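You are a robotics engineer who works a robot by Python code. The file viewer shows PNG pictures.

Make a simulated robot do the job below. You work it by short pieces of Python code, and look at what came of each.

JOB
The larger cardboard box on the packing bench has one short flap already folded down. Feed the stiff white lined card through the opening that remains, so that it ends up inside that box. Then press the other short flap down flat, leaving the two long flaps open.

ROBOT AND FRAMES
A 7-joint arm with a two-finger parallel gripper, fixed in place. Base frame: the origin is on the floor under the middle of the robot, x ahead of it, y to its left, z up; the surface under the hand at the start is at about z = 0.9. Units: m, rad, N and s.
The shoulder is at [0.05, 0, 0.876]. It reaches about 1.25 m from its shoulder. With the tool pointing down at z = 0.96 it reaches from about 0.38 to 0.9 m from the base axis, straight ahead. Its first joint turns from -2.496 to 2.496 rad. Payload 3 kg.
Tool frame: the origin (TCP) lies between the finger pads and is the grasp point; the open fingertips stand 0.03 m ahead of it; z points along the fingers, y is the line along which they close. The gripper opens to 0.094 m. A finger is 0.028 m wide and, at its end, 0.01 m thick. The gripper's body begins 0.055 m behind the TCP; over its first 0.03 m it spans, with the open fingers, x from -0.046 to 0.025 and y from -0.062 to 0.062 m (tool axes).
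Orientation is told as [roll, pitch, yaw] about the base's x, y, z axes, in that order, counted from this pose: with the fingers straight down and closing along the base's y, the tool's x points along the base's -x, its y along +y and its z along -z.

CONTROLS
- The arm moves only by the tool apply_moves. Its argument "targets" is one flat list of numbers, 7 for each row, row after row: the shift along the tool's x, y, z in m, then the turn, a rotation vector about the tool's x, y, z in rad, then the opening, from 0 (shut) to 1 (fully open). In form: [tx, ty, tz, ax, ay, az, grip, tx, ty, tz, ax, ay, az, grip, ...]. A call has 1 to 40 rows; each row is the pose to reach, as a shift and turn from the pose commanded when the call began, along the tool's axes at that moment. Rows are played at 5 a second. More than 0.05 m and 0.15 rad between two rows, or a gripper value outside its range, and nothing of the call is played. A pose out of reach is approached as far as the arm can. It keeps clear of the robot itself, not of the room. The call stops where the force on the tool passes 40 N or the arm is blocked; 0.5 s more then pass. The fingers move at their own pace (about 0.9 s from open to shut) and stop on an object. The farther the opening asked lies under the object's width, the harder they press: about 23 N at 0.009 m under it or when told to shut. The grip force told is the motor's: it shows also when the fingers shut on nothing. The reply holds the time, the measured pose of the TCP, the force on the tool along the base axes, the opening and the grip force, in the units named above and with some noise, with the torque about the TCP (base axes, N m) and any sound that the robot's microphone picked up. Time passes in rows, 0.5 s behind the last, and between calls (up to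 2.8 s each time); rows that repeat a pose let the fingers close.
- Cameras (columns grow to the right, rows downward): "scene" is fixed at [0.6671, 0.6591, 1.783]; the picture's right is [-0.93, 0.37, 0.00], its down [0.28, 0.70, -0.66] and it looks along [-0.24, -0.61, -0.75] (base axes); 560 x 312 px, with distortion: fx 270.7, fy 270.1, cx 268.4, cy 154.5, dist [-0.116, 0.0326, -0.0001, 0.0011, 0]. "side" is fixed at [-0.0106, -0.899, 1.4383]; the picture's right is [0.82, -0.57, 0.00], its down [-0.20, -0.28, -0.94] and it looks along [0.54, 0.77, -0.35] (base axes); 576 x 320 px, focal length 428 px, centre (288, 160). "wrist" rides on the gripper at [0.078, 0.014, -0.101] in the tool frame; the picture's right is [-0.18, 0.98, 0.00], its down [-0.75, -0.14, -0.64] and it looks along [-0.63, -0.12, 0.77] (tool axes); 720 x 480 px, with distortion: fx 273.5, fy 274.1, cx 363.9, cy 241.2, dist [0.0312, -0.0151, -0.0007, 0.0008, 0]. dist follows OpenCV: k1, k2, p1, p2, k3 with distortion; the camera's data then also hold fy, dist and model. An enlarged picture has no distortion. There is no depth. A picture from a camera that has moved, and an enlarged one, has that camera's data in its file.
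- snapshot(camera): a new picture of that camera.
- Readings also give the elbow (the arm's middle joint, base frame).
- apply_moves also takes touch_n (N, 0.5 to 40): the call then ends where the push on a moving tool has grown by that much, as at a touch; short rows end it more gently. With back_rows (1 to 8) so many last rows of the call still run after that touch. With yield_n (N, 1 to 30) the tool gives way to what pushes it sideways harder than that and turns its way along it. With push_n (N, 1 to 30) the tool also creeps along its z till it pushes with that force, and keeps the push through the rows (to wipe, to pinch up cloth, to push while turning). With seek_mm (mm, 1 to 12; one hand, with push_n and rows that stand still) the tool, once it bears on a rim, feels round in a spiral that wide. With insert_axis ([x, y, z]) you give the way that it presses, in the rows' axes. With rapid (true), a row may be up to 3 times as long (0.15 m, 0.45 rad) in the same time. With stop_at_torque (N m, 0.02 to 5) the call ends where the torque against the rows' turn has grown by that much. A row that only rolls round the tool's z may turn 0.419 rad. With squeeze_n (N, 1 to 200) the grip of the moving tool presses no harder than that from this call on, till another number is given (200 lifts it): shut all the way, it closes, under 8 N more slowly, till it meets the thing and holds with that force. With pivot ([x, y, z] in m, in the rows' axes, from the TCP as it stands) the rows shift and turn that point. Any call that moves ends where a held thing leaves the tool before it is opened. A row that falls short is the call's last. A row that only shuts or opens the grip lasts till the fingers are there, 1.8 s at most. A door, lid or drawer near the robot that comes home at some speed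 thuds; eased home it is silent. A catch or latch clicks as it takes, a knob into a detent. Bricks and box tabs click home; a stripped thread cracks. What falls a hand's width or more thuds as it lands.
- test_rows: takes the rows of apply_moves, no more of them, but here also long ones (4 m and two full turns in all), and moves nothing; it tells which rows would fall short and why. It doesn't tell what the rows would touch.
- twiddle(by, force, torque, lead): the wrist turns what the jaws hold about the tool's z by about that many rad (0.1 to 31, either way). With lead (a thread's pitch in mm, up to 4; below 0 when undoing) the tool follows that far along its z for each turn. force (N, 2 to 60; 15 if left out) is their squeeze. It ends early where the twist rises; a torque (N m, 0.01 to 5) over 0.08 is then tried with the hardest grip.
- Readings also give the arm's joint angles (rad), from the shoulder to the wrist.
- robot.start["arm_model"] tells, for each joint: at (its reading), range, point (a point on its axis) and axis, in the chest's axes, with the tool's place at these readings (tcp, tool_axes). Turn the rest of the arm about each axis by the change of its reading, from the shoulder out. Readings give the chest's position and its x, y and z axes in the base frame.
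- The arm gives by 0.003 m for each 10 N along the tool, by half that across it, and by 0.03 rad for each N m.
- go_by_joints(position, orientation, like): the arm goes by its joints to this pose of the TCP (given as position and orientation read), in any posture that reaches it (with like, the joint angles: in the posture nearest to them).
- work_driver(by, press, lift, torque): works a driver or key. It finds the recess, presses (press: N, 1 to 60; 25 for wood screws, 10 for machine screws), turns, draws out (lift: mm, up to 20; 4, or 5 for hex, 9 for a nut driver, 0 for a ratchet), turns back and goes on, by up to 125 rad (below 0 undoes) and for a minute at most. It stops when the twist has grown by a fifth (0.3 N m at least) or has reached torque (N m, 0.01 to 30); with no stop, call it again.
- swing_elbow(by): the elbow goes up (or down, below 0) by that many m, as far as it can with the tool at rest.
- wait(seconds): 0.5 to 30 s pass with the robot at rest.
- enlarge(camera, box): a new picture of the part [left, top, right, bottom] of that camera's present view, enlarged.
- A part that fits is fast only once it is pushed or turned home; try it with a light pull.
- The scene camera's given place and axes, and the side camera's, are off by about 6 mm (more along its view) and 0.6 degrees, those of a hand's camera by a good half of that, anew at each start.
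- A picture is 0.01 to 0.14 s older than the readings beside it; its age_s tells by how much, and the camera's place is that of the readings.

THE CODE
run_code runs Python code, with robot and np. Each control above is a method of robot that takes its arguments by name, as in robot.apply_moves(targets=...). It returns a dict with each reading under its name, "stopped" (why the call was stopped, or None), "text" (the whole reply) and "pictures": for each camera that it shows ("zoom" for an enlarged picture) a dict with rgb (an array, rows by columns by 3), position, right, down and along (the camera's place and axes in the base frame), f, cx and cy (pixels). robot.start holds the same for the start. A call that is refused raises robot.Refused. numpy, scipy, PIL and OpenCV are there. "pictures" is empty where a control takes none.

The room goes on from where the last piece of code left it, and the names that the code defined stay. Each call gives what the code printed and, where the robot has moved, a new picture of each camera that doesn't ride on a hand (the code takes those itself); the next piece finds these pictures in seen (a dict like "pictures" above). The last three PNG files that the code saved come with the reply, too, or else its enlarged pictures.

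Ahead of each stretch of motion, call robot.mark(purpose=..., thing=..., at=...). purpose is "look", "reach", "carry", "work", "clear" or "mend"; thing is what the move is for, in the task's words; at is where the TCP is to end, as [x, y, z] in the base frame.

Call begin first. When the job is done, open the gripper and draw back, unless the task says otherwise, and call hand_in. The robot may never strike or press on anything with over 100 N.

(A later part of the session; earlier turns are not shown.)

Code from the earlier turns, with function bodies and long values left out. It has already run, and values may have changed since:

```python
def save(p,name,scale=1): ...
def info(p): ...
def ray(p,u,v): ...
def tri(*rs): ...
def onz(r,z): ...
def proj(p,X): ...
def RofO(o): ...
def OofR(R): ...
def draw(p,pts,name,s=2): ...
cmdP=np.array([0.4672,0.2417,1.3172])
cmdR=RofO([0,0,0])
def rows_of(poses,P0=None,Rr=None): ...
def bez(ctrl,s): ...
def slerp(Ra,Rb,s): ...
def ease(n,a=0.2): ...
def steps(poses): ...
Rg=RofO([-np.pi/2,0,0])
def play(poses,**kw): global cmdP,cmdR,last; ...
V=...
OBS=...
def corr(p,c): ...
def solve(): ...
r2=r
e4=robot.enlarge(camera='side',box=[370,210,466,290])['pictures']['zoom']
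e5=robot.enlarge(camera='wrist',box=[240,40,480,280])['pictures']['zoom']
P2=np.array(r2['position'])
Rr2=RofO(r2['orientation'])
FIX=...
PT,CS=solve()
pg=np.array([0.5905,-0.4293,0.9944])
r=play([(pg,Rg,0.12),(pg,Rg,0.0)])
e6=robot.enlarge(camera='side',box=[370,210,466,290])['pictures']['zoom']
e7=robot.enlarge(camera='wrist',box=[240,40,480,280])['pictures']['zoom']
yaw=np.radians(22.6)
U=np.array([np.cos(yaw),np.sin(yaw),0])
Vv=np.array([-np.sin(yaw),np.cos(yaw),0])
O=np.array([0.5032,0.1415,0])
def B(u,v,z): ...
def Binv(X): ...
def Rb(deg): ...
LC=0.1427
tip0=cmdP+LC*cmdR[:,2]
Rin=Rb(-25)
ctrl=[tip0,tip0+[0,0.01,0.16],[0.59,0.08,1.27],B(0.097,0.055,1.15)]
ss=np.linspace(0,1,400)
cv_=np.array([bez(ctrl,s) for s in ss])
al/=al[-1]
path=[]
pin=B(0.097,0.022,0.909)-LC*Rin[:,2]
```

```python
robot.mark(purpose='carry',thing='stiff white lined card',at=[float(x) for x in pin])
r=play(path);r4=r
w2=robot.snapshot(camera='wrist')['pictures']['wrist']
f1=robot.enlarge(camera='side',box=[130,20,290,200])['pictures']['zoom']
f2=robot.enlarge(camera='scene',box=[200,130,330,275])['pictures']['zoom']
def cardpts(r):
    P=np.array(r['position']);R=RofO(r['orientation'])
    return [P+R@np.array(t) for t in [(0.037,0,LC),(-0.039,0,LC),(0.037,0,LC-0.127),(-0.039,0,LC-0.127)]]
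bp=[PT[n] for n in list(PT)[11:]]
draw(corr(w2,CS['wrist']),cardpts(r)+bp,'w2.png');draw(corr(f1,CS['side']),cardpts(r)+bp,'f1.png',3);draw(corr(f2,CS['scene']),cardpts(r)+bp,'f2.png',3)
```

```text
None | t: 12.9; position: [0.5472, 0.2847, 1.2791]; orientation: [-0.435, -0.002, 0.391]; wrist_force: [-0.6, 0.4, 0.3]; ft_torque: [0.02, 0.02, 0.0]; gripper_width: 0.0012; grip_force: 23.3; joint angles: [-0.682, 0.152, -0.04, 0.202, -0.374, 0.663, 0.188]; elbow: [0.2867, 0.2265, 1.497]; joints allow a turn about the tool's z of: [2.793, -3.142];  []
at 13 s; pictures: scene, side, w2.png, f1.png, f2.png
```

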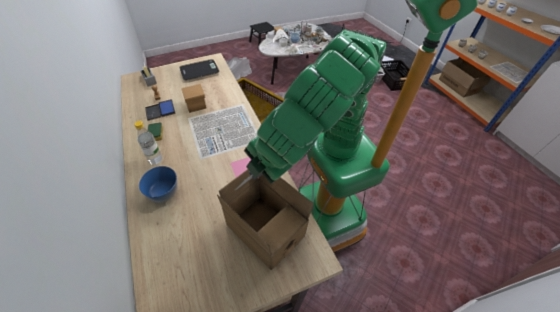

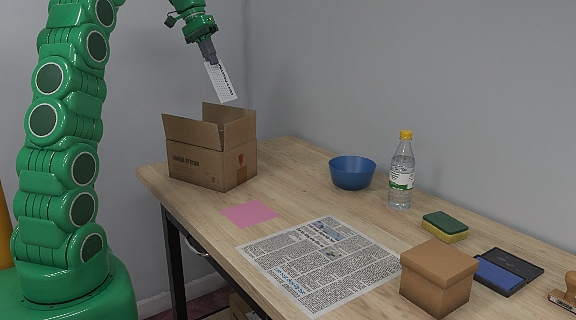

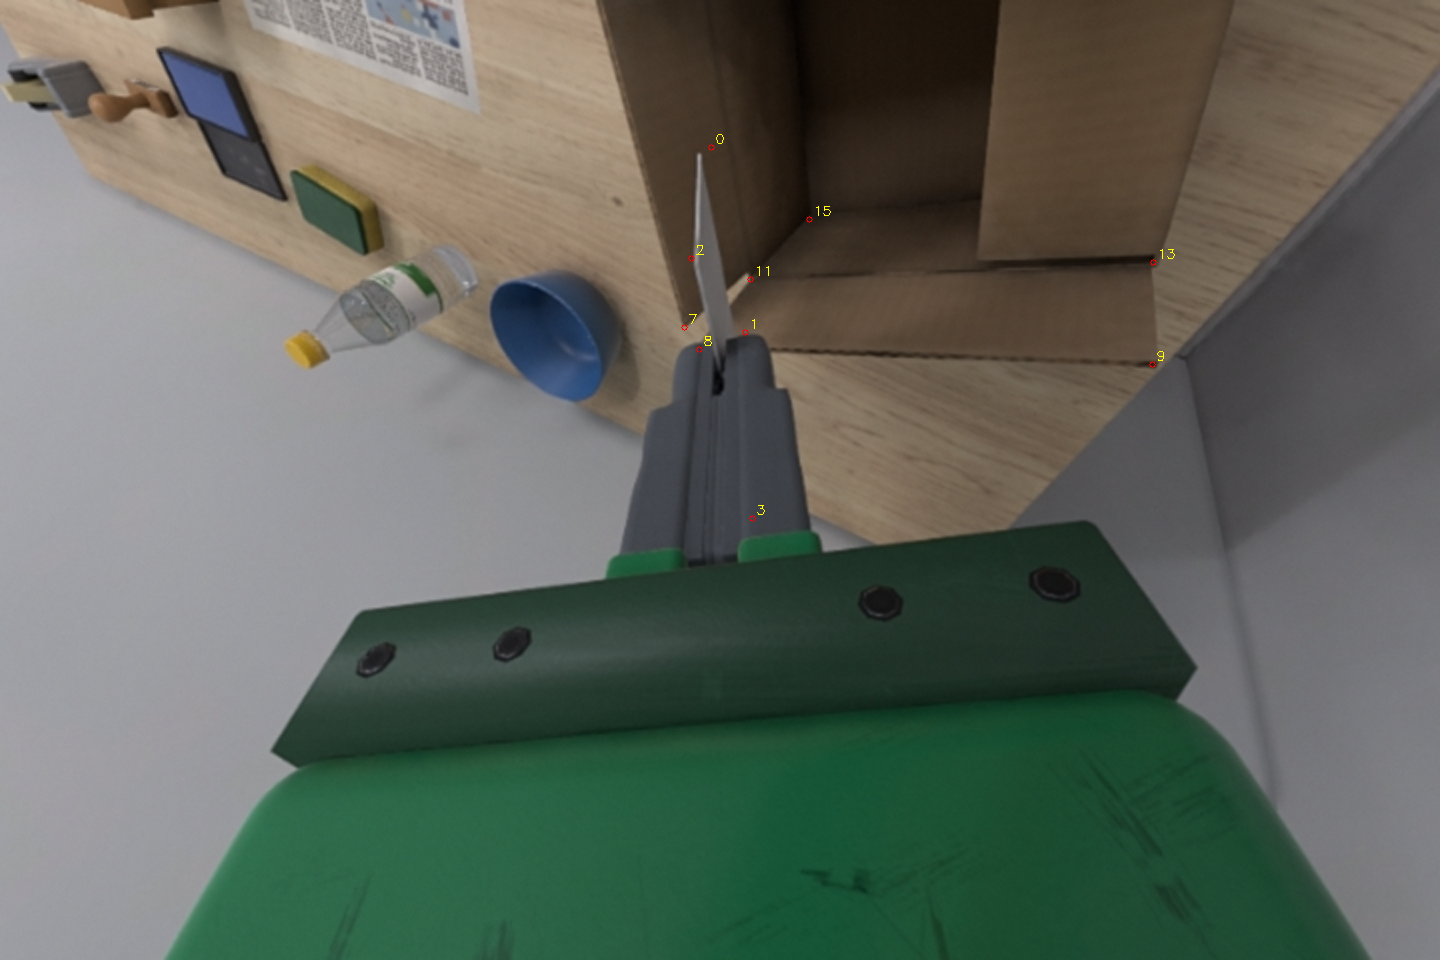

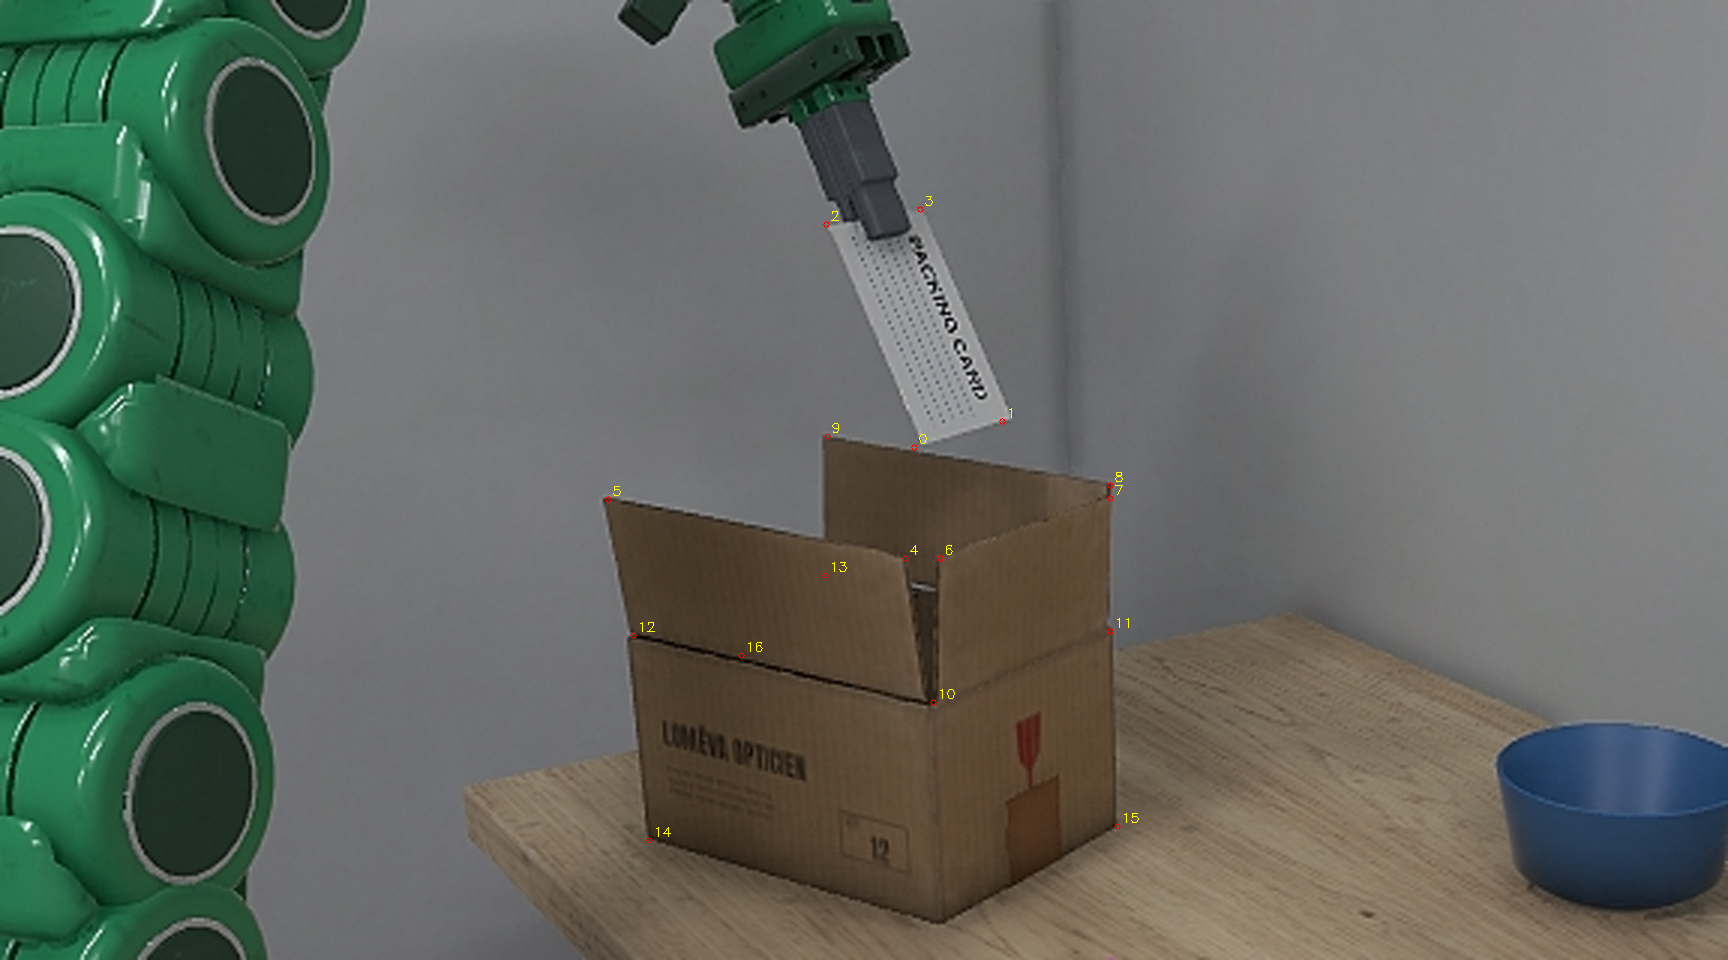

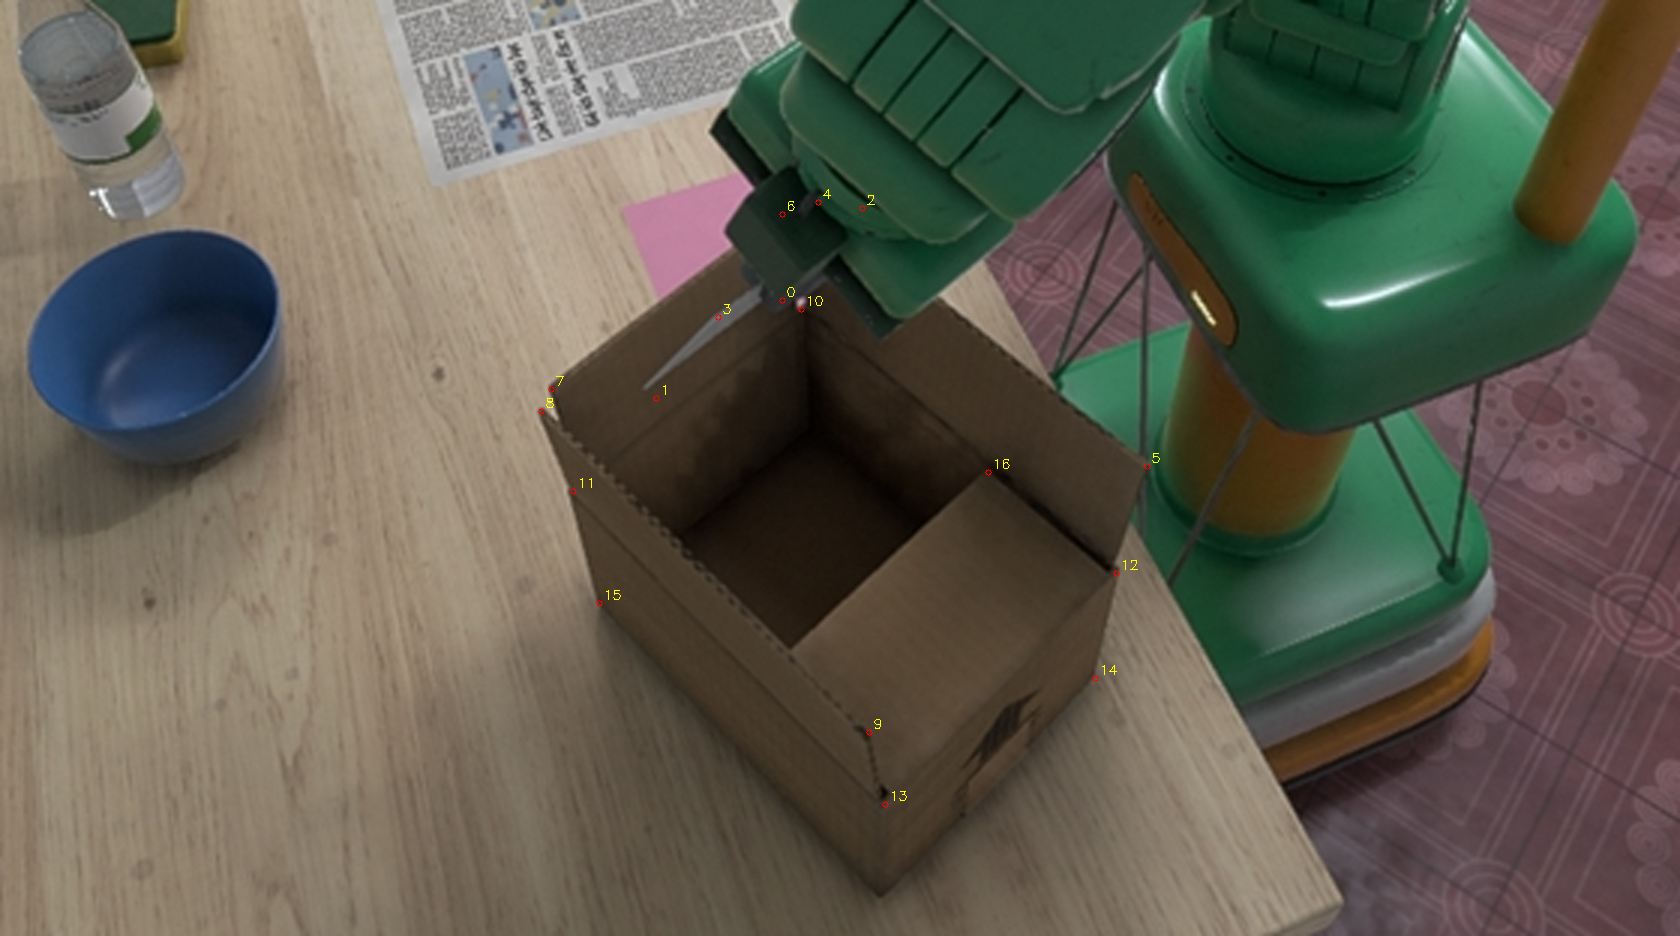

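```python
t0=cmdP+LC*Rin[:,2];t1=B(0.097,0.028,0.906)
path=[(t0+(t1-t0)*s-LC*Rin[:,2],Rin,0.0) for s in ease(12,0.35)]
print(steps(path))
robot.mark(purpose='carry',thing='stiff white lined card',at=[float(x) for x in path[-1][0]])
r=play(path);r5=r
w3=robot.snapshot(camera='wrist')['pictures']['wrist']
f1=robot.enlarge(camera='side',box=[140,70,280,200])['pictures']['zoom']
f2=robot.enlarge(camera='scene',box=[200,130,330,275])['pictures']['zoom']
draw(corr(w3,CS['wrist']),cardpts(r)+bp,'w2.png');save(f1,'f1.png',2);save(f2,'f2.png',2)
```

```text
(np.float64(0.03143460642291742), 1.188820166854445e-16)
None | t: 15.8; position: [0.5574, 0.2609, 1.0352]; orientation: [-0.435, -0.002, 0.391]; wrist_force: [0.2, 0.5, 0.1]; ft_torque: [0.01, 0.01, 0.02]; gripper_width: 0.0012; grip_force: 23.4; joint angles: [-0.675, 0.155, -0.009, 0.391, -0.421, 0.424, 0.45]; elbow: [0.3361, 0.234, 1.4131]; joints allow a turn about the tool's z of: [2.967, -3.665];  []
at 16 s; pictures: scene, side, w2.png, f1.png, f2.png
```

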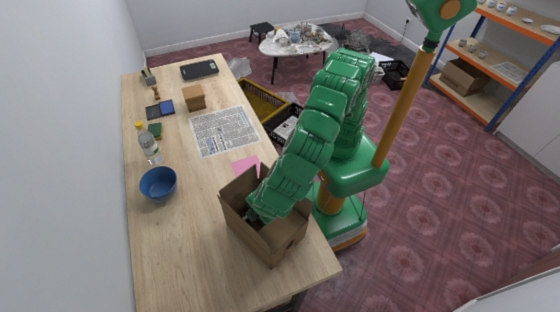

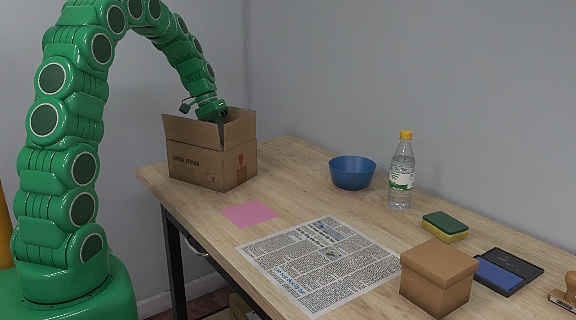

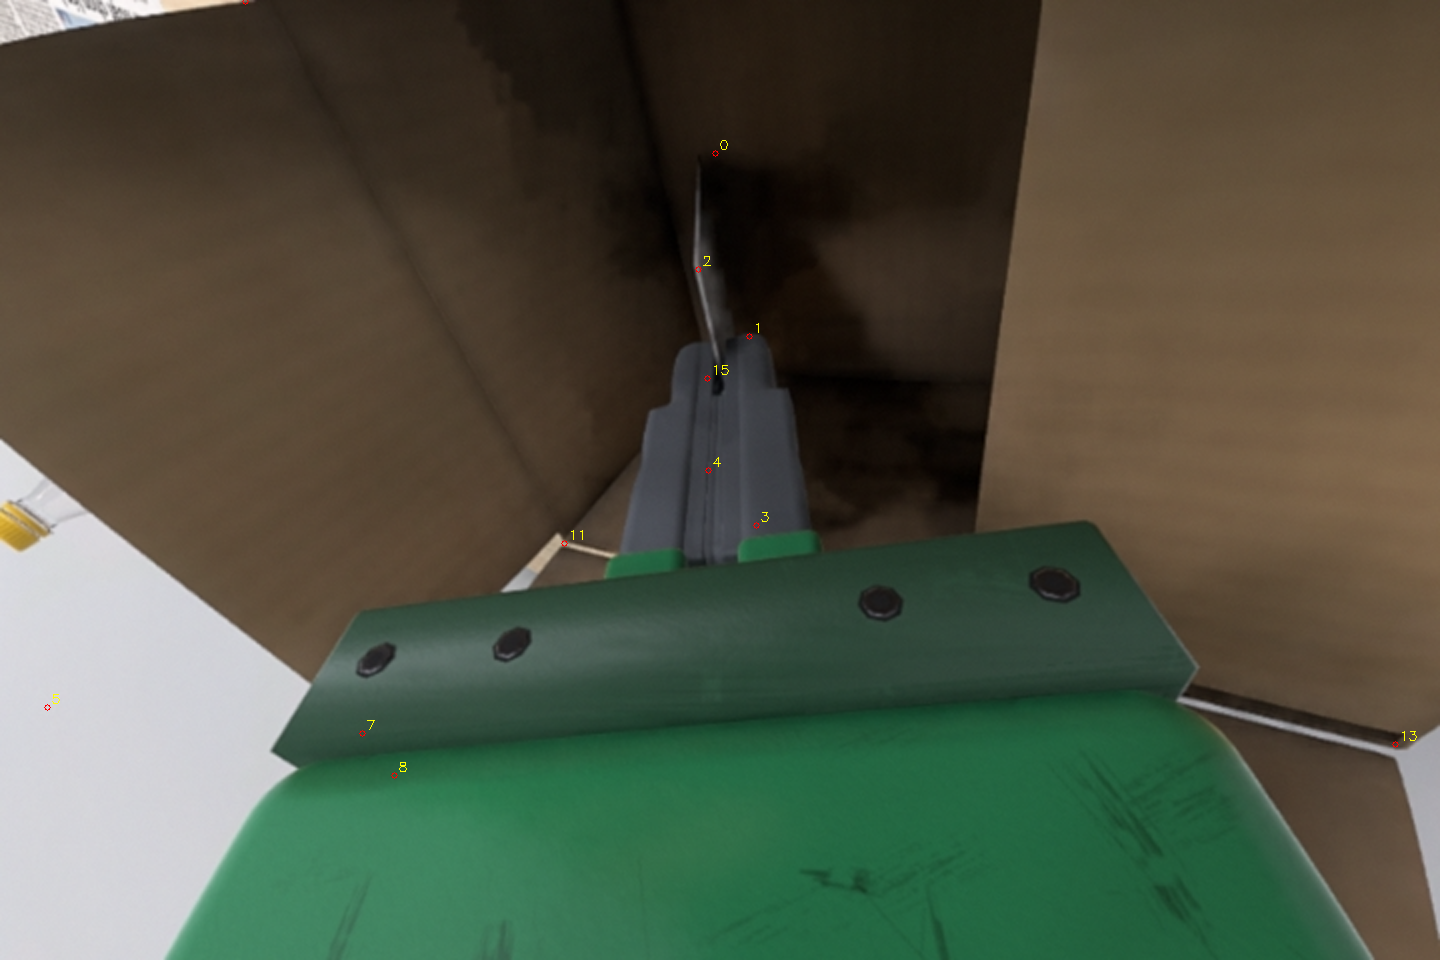

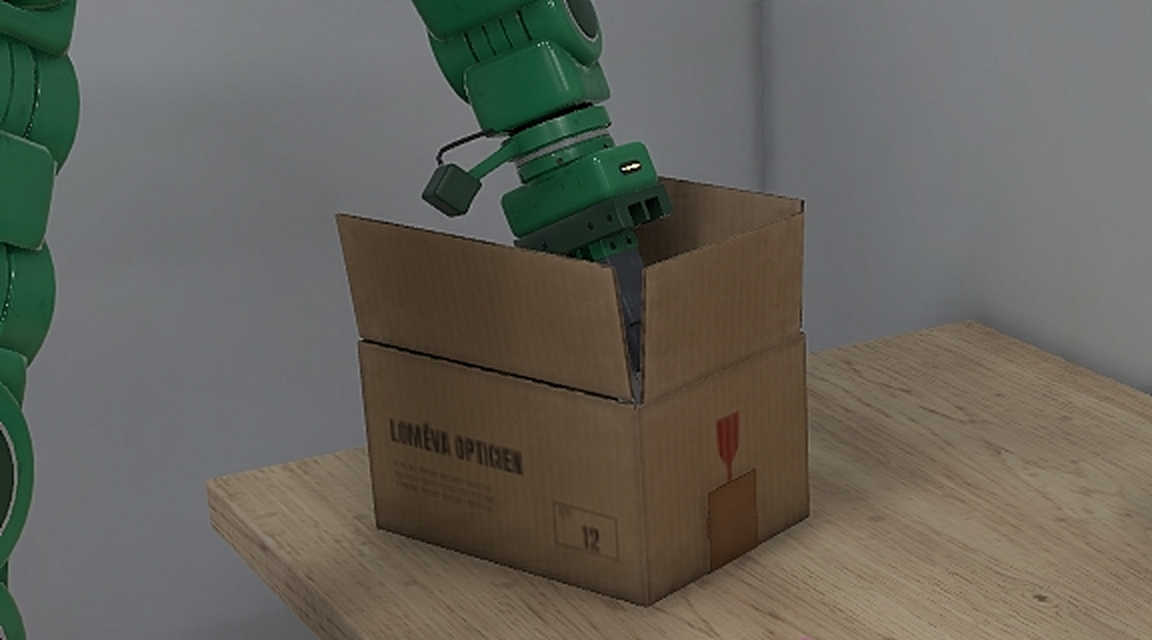

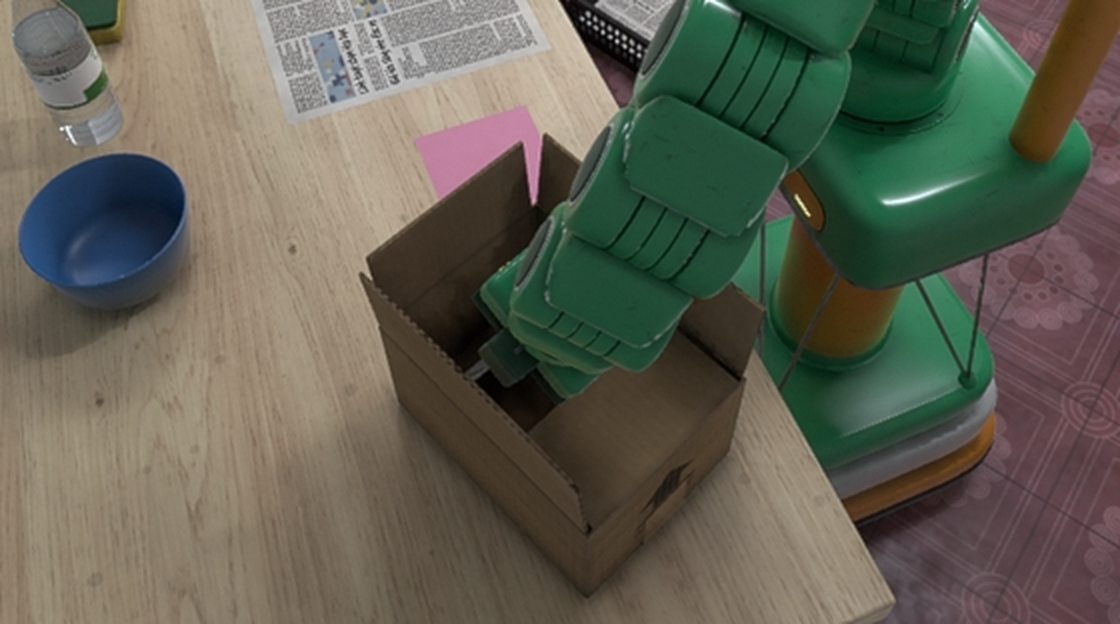

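```python
ft0=cmdP+0.03*Rin[:,2];print(Binv(ft0))
ctrl=[ft0,B(0.097,0.09,1.05),B(0.092,0.08,1.12),B(0.088,0.045,1.14)]
path=[(cmdP.copy(),Rin,0.25)]
for s in ease(7,0.3):
    Rk=Rb(-25+15*s);path.append((bez(ctrl,s)-0.03*Rk[:,2],Rk,0.25))
print(steps(path))
robot.mark(purpose='clear',thing='stiff white lined card',at=[float(x) for x in path[-1][0]])
r=play(path);r6=r
w4=robot.snapshot(camera='wrist')['pictures']['wrist']
f2=robot.enlarge(camera='scene',box=[200,130,330,275])['pictures']['zoom']
draw(corr(w4,CS['wrist']),bp,'w2.png');save(f2,'f2.png',2)
```

```text
[0.097  0.0756 1.0081]
(np.float64(0.032199586180004604), 0.05337657421147714)
None | t: 18.0; position: [0.5673, 0.2222, 1.17]; orientation: [-0.173, -0.003, 0.399]; wrist_force: [0.5, 0.3, 0.4]; ft_torque: [-0.03, 0.02, 0.0]; gripper_width: 0.0237; grip_force: 0.0; joint angles: [-0.67, 0.108, 0.122, 0.321, -0.405, 0.52, 0.206]; elbow: [0.3328, 0.1237, 1.4824]; joints allow a turn about the tool's z of: [3.142, -3.316];  []
at 18 s; pictures: scene, side, w2.png, f2.png
```

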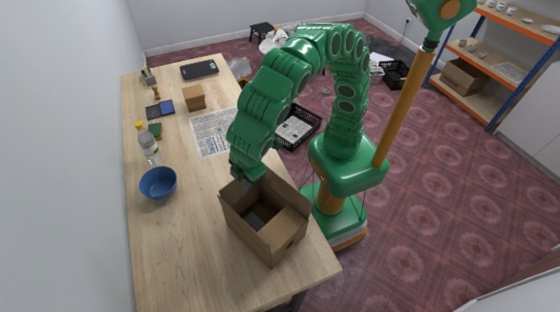

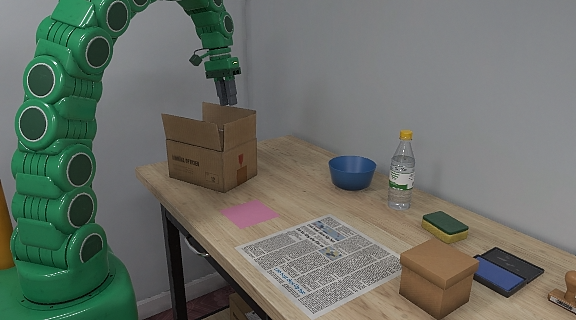

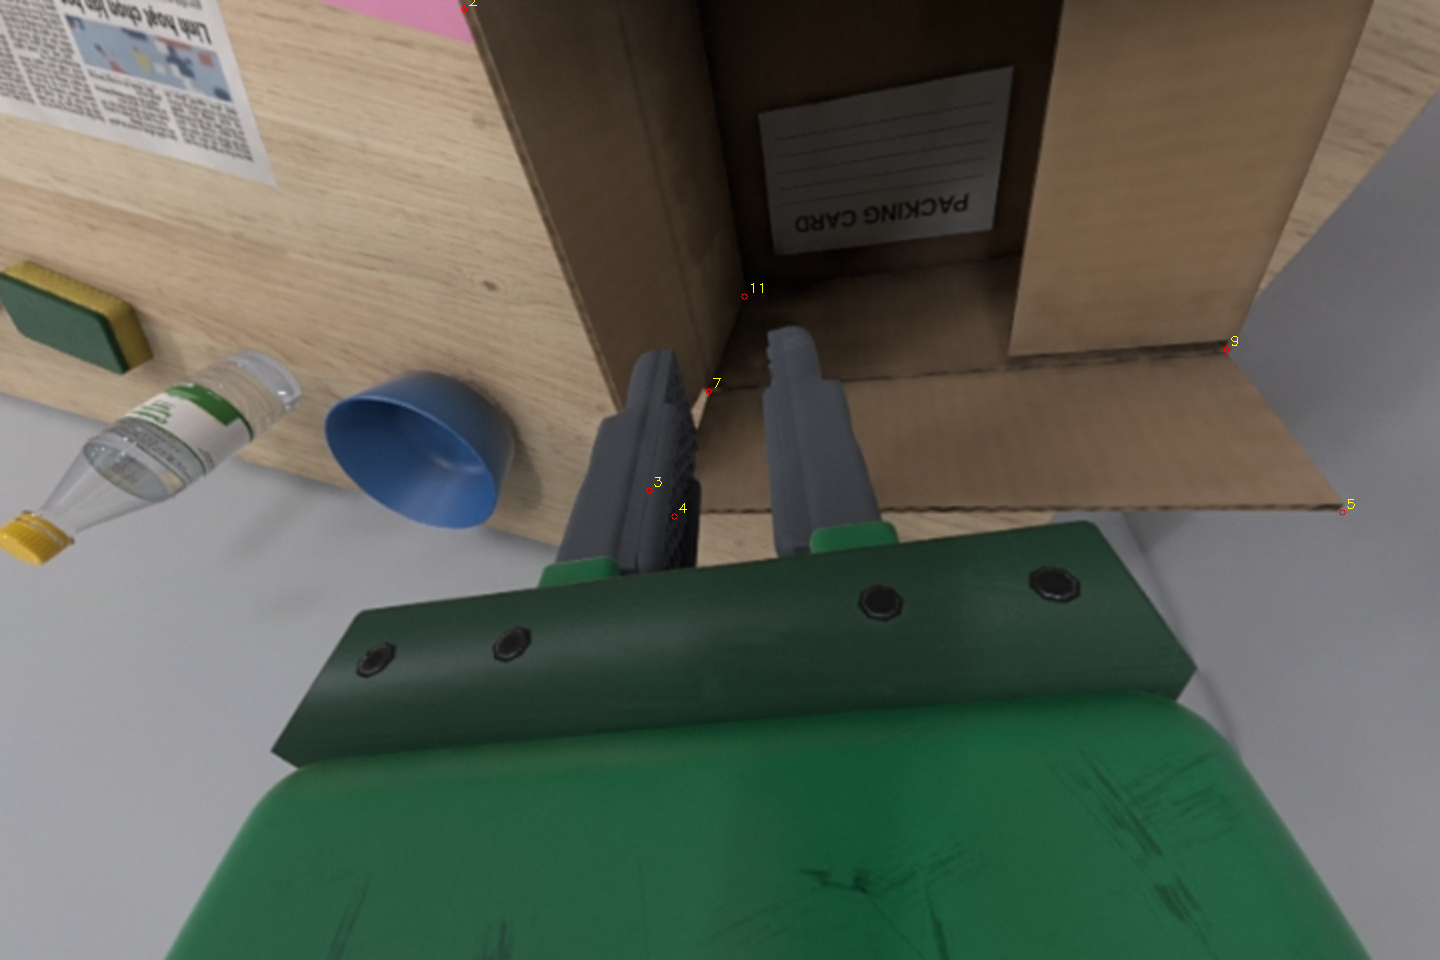

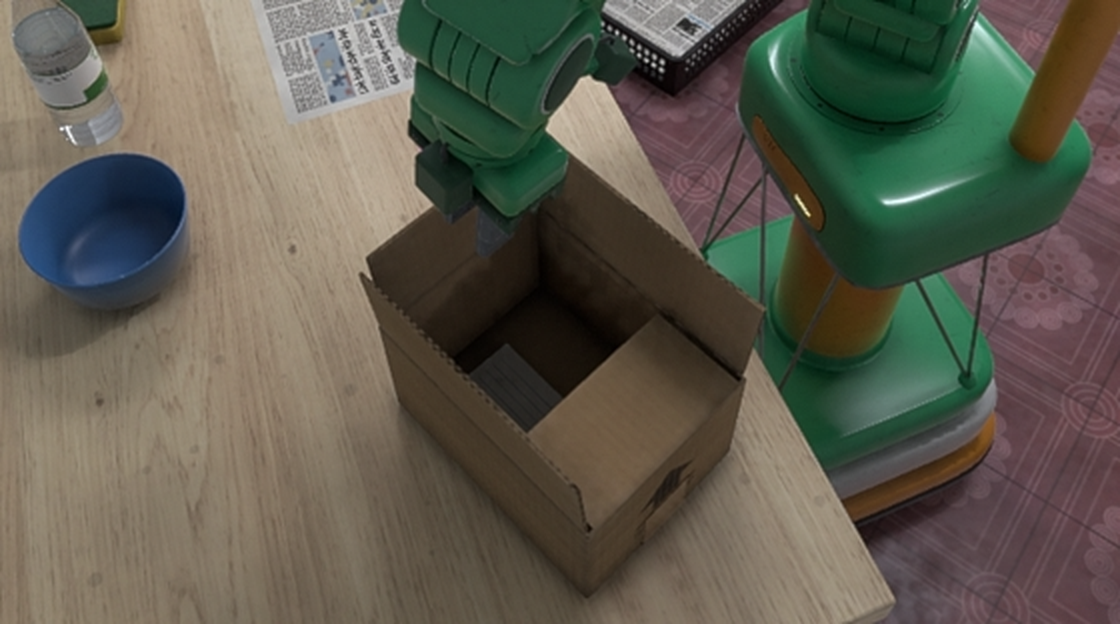

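```python
Rv=Rb(0)
def flap_pose(th,rad,u=0.08):
    t=np.radians(th)
    c=B(u,0.0015+rad*np.sin(t)-0.0015*np.cos(t),1.029+rad*np.cos(t)+0.0015*np.sin(t))
    return c-Rv@np.array([0,0.009,0.0295])
def radius(th): return float(np.interp(th,[-20,-5,40,90,120],[0.074,0.072,0.063,0.057,0.057]))
pstart=flap_pose(-17,radius(-17))
ft0=cmdP+0.03*cmdR[:,2];ft1=pstart+0.03*Rv[:,2]
ctrl=[ft0,B(0.084,0.0,1.15),B(0.08,-0.05,1.14),ft1]
path=[]
for s in ease(6,0.3):
    Rk=Rb(-10+10*s);path.append((bez(ctrl,s)-0.03*Rk[:,2],Rk,0.0));print(Binv(bez(ctrl,s)))
print(steps(path))
robot.mark(purpose='reach',thing='other short flap',at=[float(x) for x in pstart])
r=play(path)
if r['stopped'] is None:
    robot.mark(purpose='work',thing='other short flap',at=[float(x) for x in flap_pose(90,radius(90))])
    path=[(flap_pose(t,radius(t)),Rv,0.0) for t in np.linspace(-10,40,8)]
    r=play(path)
w5=robot.snapshot(camera='wrist')['pictures']['wrist']
f1=robot.enlarge(camera='side',box=[140,70,280,200])['pictures']['zoom']
f2=robot.enlarge(camera='scene',box=[200,130,330,275])['pictures']['zoom']
draw(corr(w5,CS['wrist']),bp,'w2.png');draw(corr(f1,CS['side']),bp,'f1.png');draw(corr(f2,CS['scene']),bp,'f2.png')
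```

```text
[0.0872 0.0361 1.1417]
[0.0849 0.0098 1.1435]
[ 0.0825 -0.0169  1.1386]
[ 0.0808 -0.0328  1.1249]
[ 0.0801 -0.0334  1.1062]
[ 0.08   -0.0305  1.0984]
(np.float64(0.02847629250272931), 0.04133674544197097)
None | t: 19.6; position: [0.5877, 0.1465, 1.1272]; orientation: [0.0, -0.004, 0.397]; wrist_force: [0.6, -0.5, -0.1]; ft_torque: [0.05, 0.0, -0.03]; gripper_width: 0.0001; grip_force: 16.3; joint angles: [-0.581, 0.093, 0.255, 0.344, -0.489, 0.487, 0.091]; elbow: [0.3609, 0.0255, 1.4564]; joints allow a turn about the tool's z of: [3.316, -3.316];  []
None | t: 21.7; position: [0.5642, 0.2005, 1.1083]; orientation: [0.0, -0.004, 0.397]; wrist_force: [0.4, 0.1, -0.1]; ft_torque: [0.04, -0.01, 0.01]; gripper_width: 0.0001; grip_force: 17.2; joint angles: [-0.621, 0.094, 0.218, 0.368, -0.428, 0.457, 0.185]; elbow: [0.3545, 0.0612, 1.4559]; joints allow a turn about the tool's z of: [3.316, -3.316];  []
at 22 s; pictures: scene, side, w2.png, f1.png, f2.png
```

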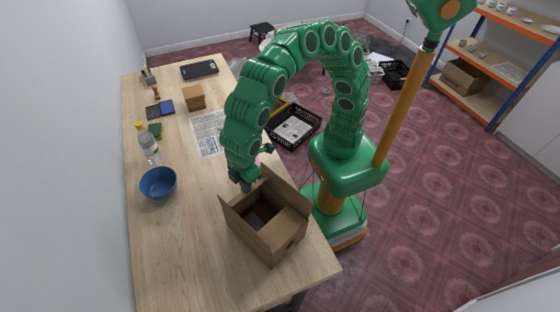

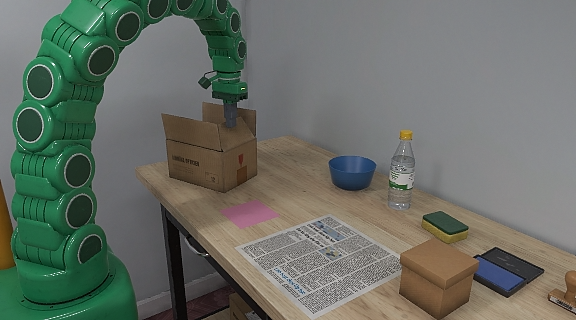

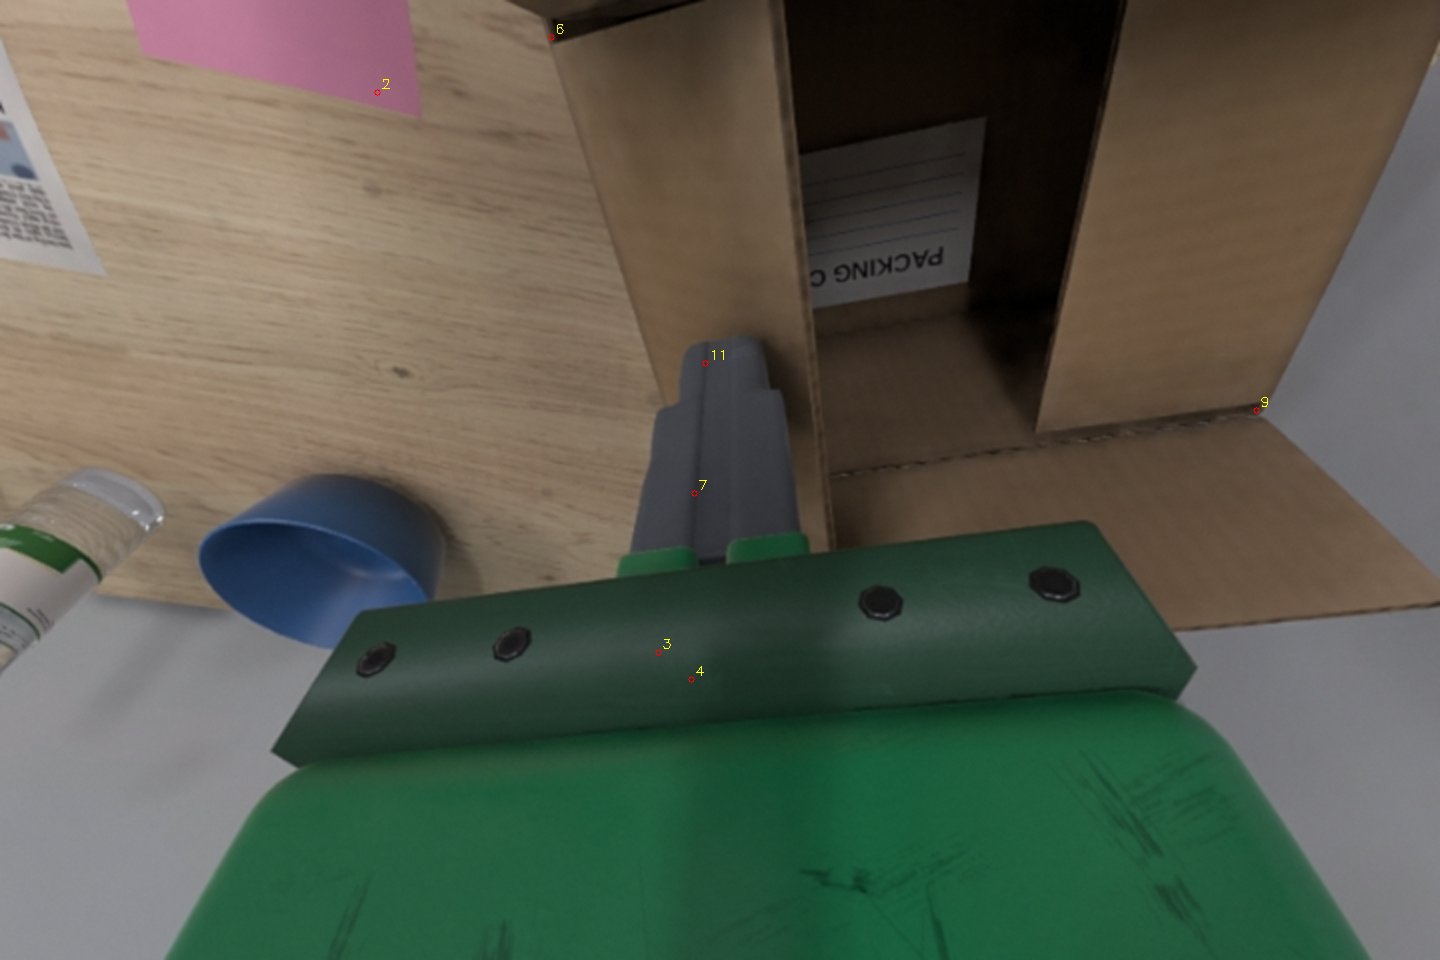

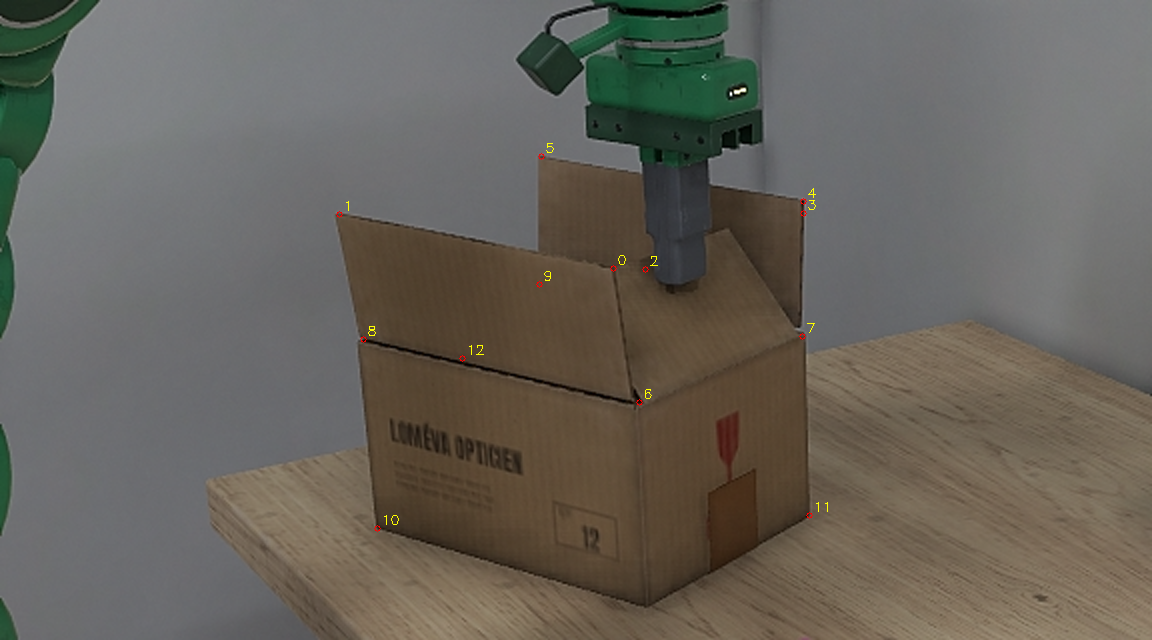

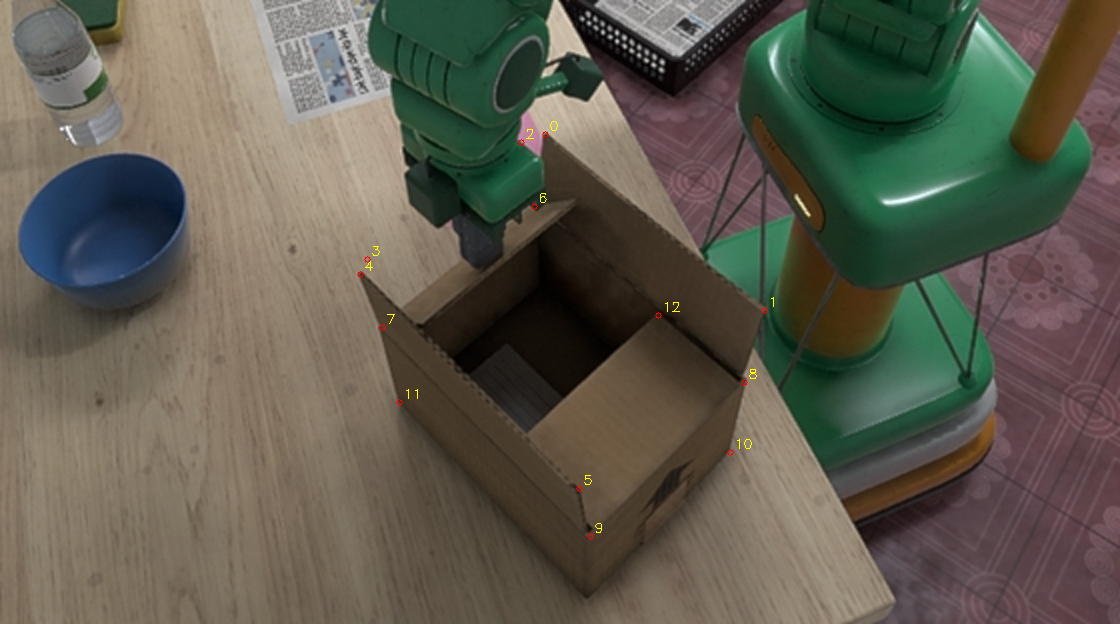

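```python
path=[(flap_pose(t,radius(t)),Rv,0.0) for t in [47,56,65,73,80,85,88.5,90.5]]
r=play(path);r7=r
def look(tag=''):
    global w5,f1,f2
    w5=robot.snapshot(camera='wrist')['pictures']['wrist']
    f1=robot.enlarge(camera='side',box=[140,70,280,200])['pictures']['zoom']
    f2=robot.enlarge(camera='scene',box=[200,130,330,275])['pictures']['zoom']
    ex=[B(u,v,1.031) for u in (0.003,0.08,0.1535) for v in (0.082,0.1415)]
    draw(corr(w5,CS['wrist']),bp+ex,'w2.png');draw(corr(f1,CS['side']),bp,'f1.png');draw(corr(f2,CS['scene']),bp+ex,'f2.png',3)
look()
```

```text
None | t: 23.6; position: [0.5573, 0.2175, 1.061]; orientation: [0.0, -0.006, 0.397]; wrist_force: [0.5, -0.3, 0.7]; ft_torque: [0.0, -0.02, 0.0]; gripper_width: 0.0001; grip_force: 16.4; joint angles: [-0.607, 0.106, 0.206, 0.4, -0.415, 0.408, 0.223]; elbow: [0.3645, 0.081, 1.4376]; joints allow a turn about the tool's z of: [3.316, -3.491];  []
at 24 s; pictures: scene, side, w2.png, f1.png, f2.png
```

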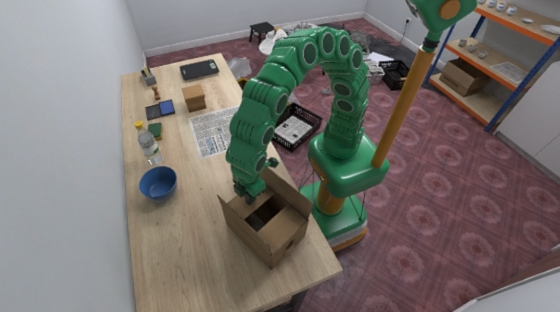

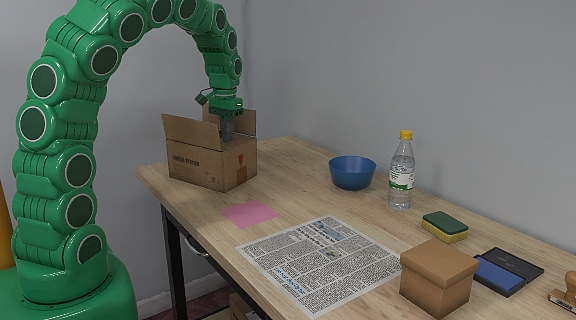

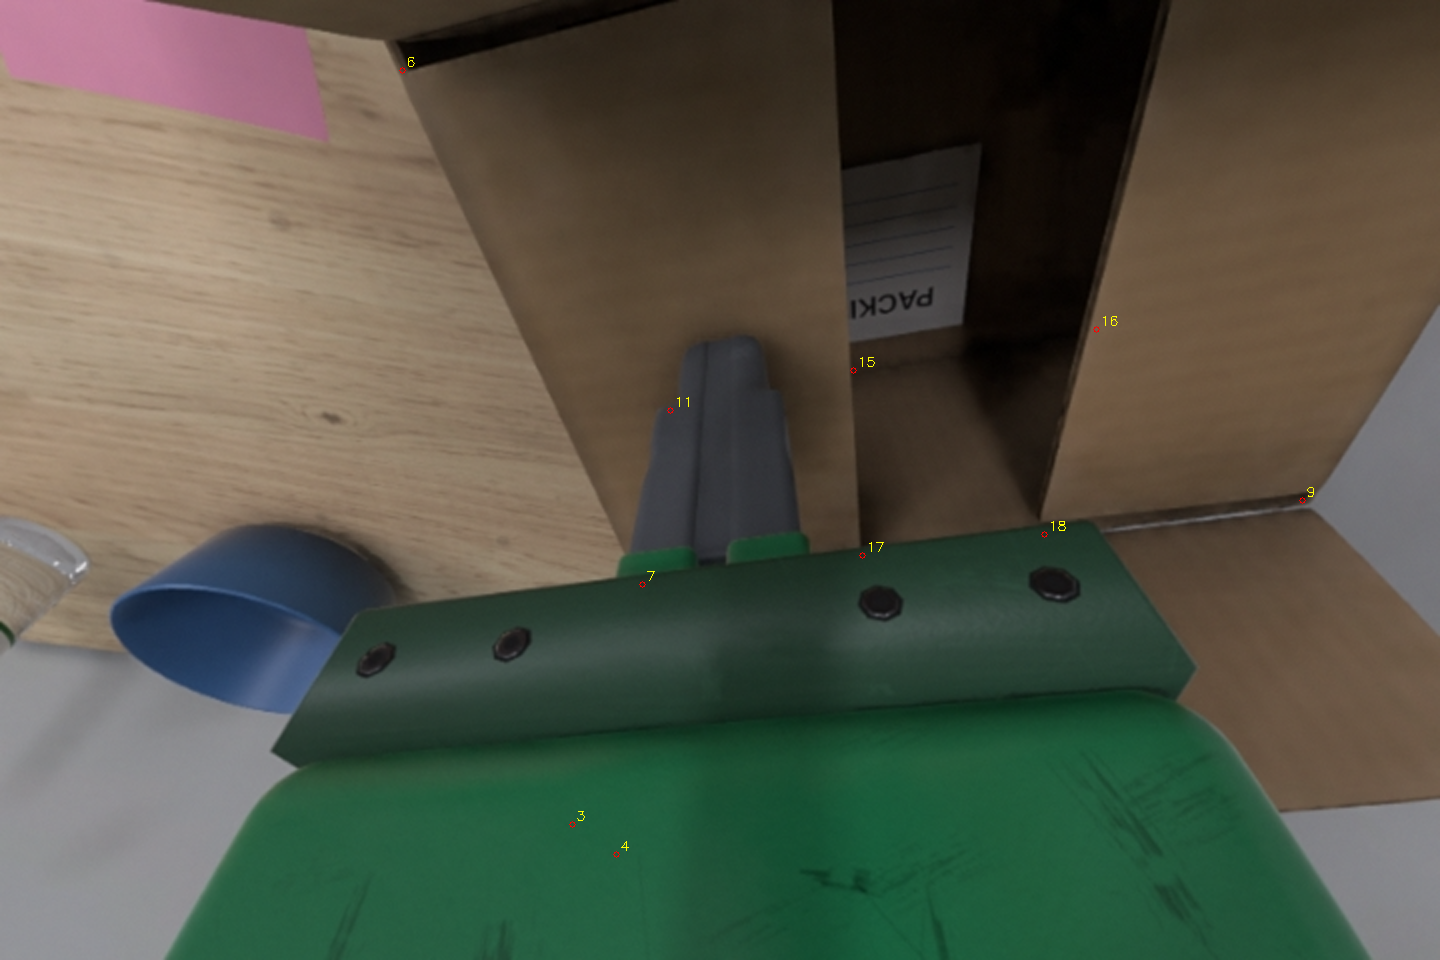

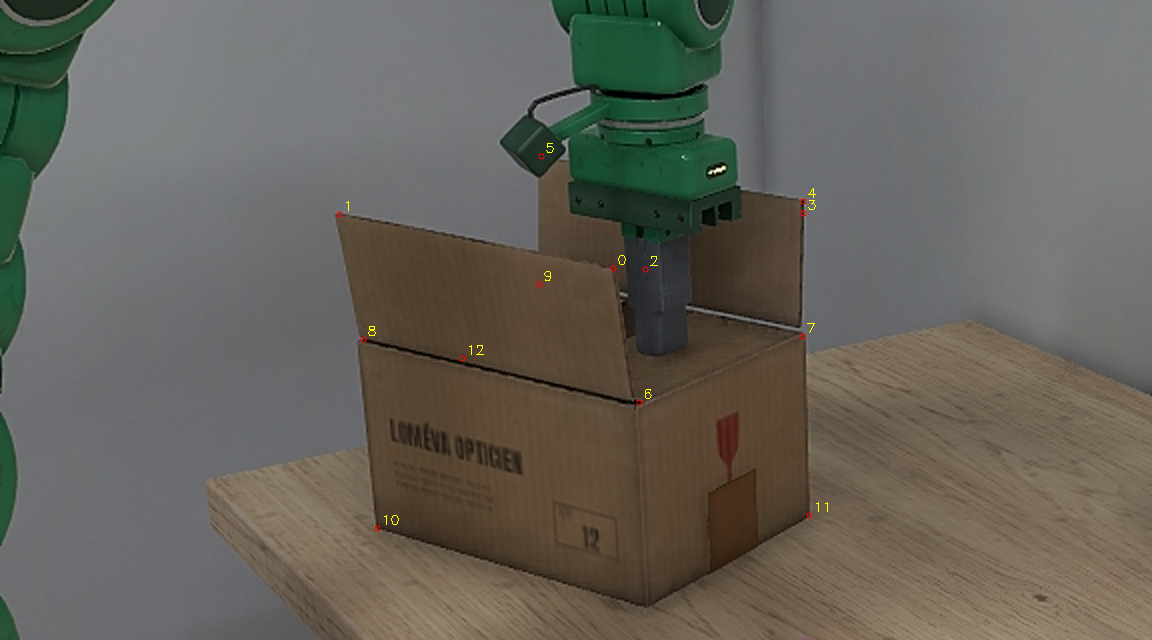

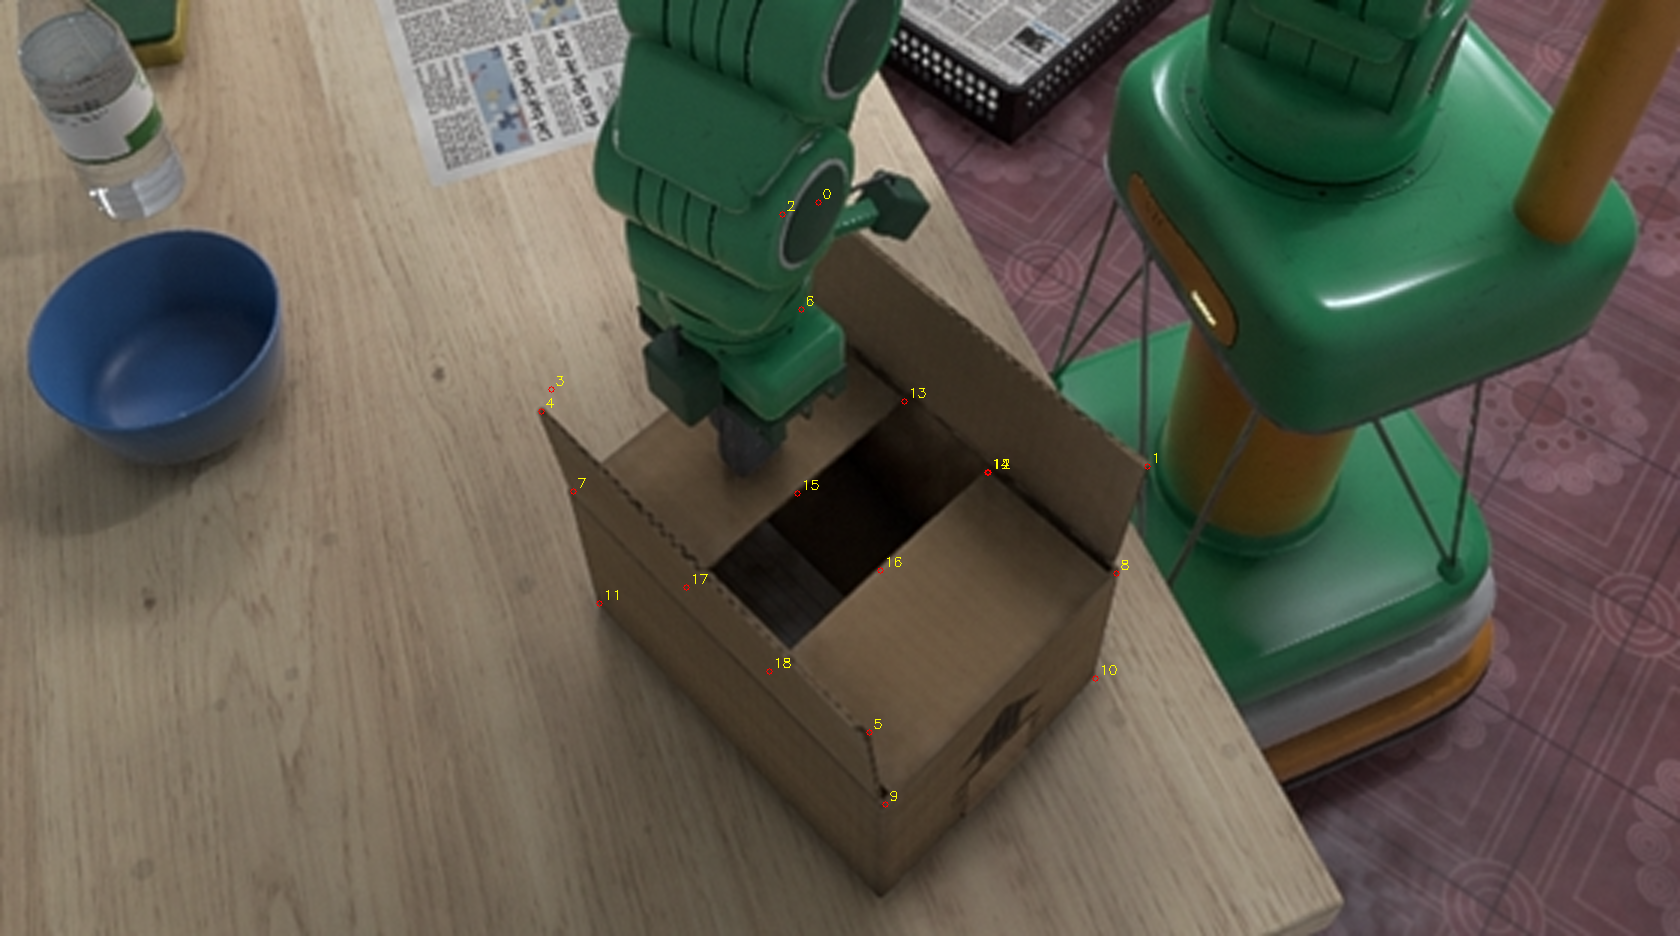

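```python
pend=B(0.08,0.03,1.25)
robot.mark(purpose='clear',thing='other short flap',at=[float(x) for x in pend])
p0=cmdP.copy()
r=play([(p0+[0,0,d],Rv,g) for d,g in [(0.006,0),(0.022,0),(0.045,0.1)]])
look()
```

```text
None | t: 24.8; position: [0.5593, 0.2183, 1.1046]; orientation: [0.0, -0.003, 0.397]; wrist_force: [0.0, 0.3, -0.8]; ft_torque: [0.01, 0.03, -0.01]; gripper_width: 0.01; grip_force: 0.0; joint angles: [-0.634, 0.099, 0.202, 0.37, -0.394, 0.452, 0.201]; elbow: [0.3548, 0.0786, 1.4587]; joints allow a turn about the tool's z of: [3.316, -3.316];  []
at 25 s; pictures: scene, side, w2.png, f1.png, f2.png
```

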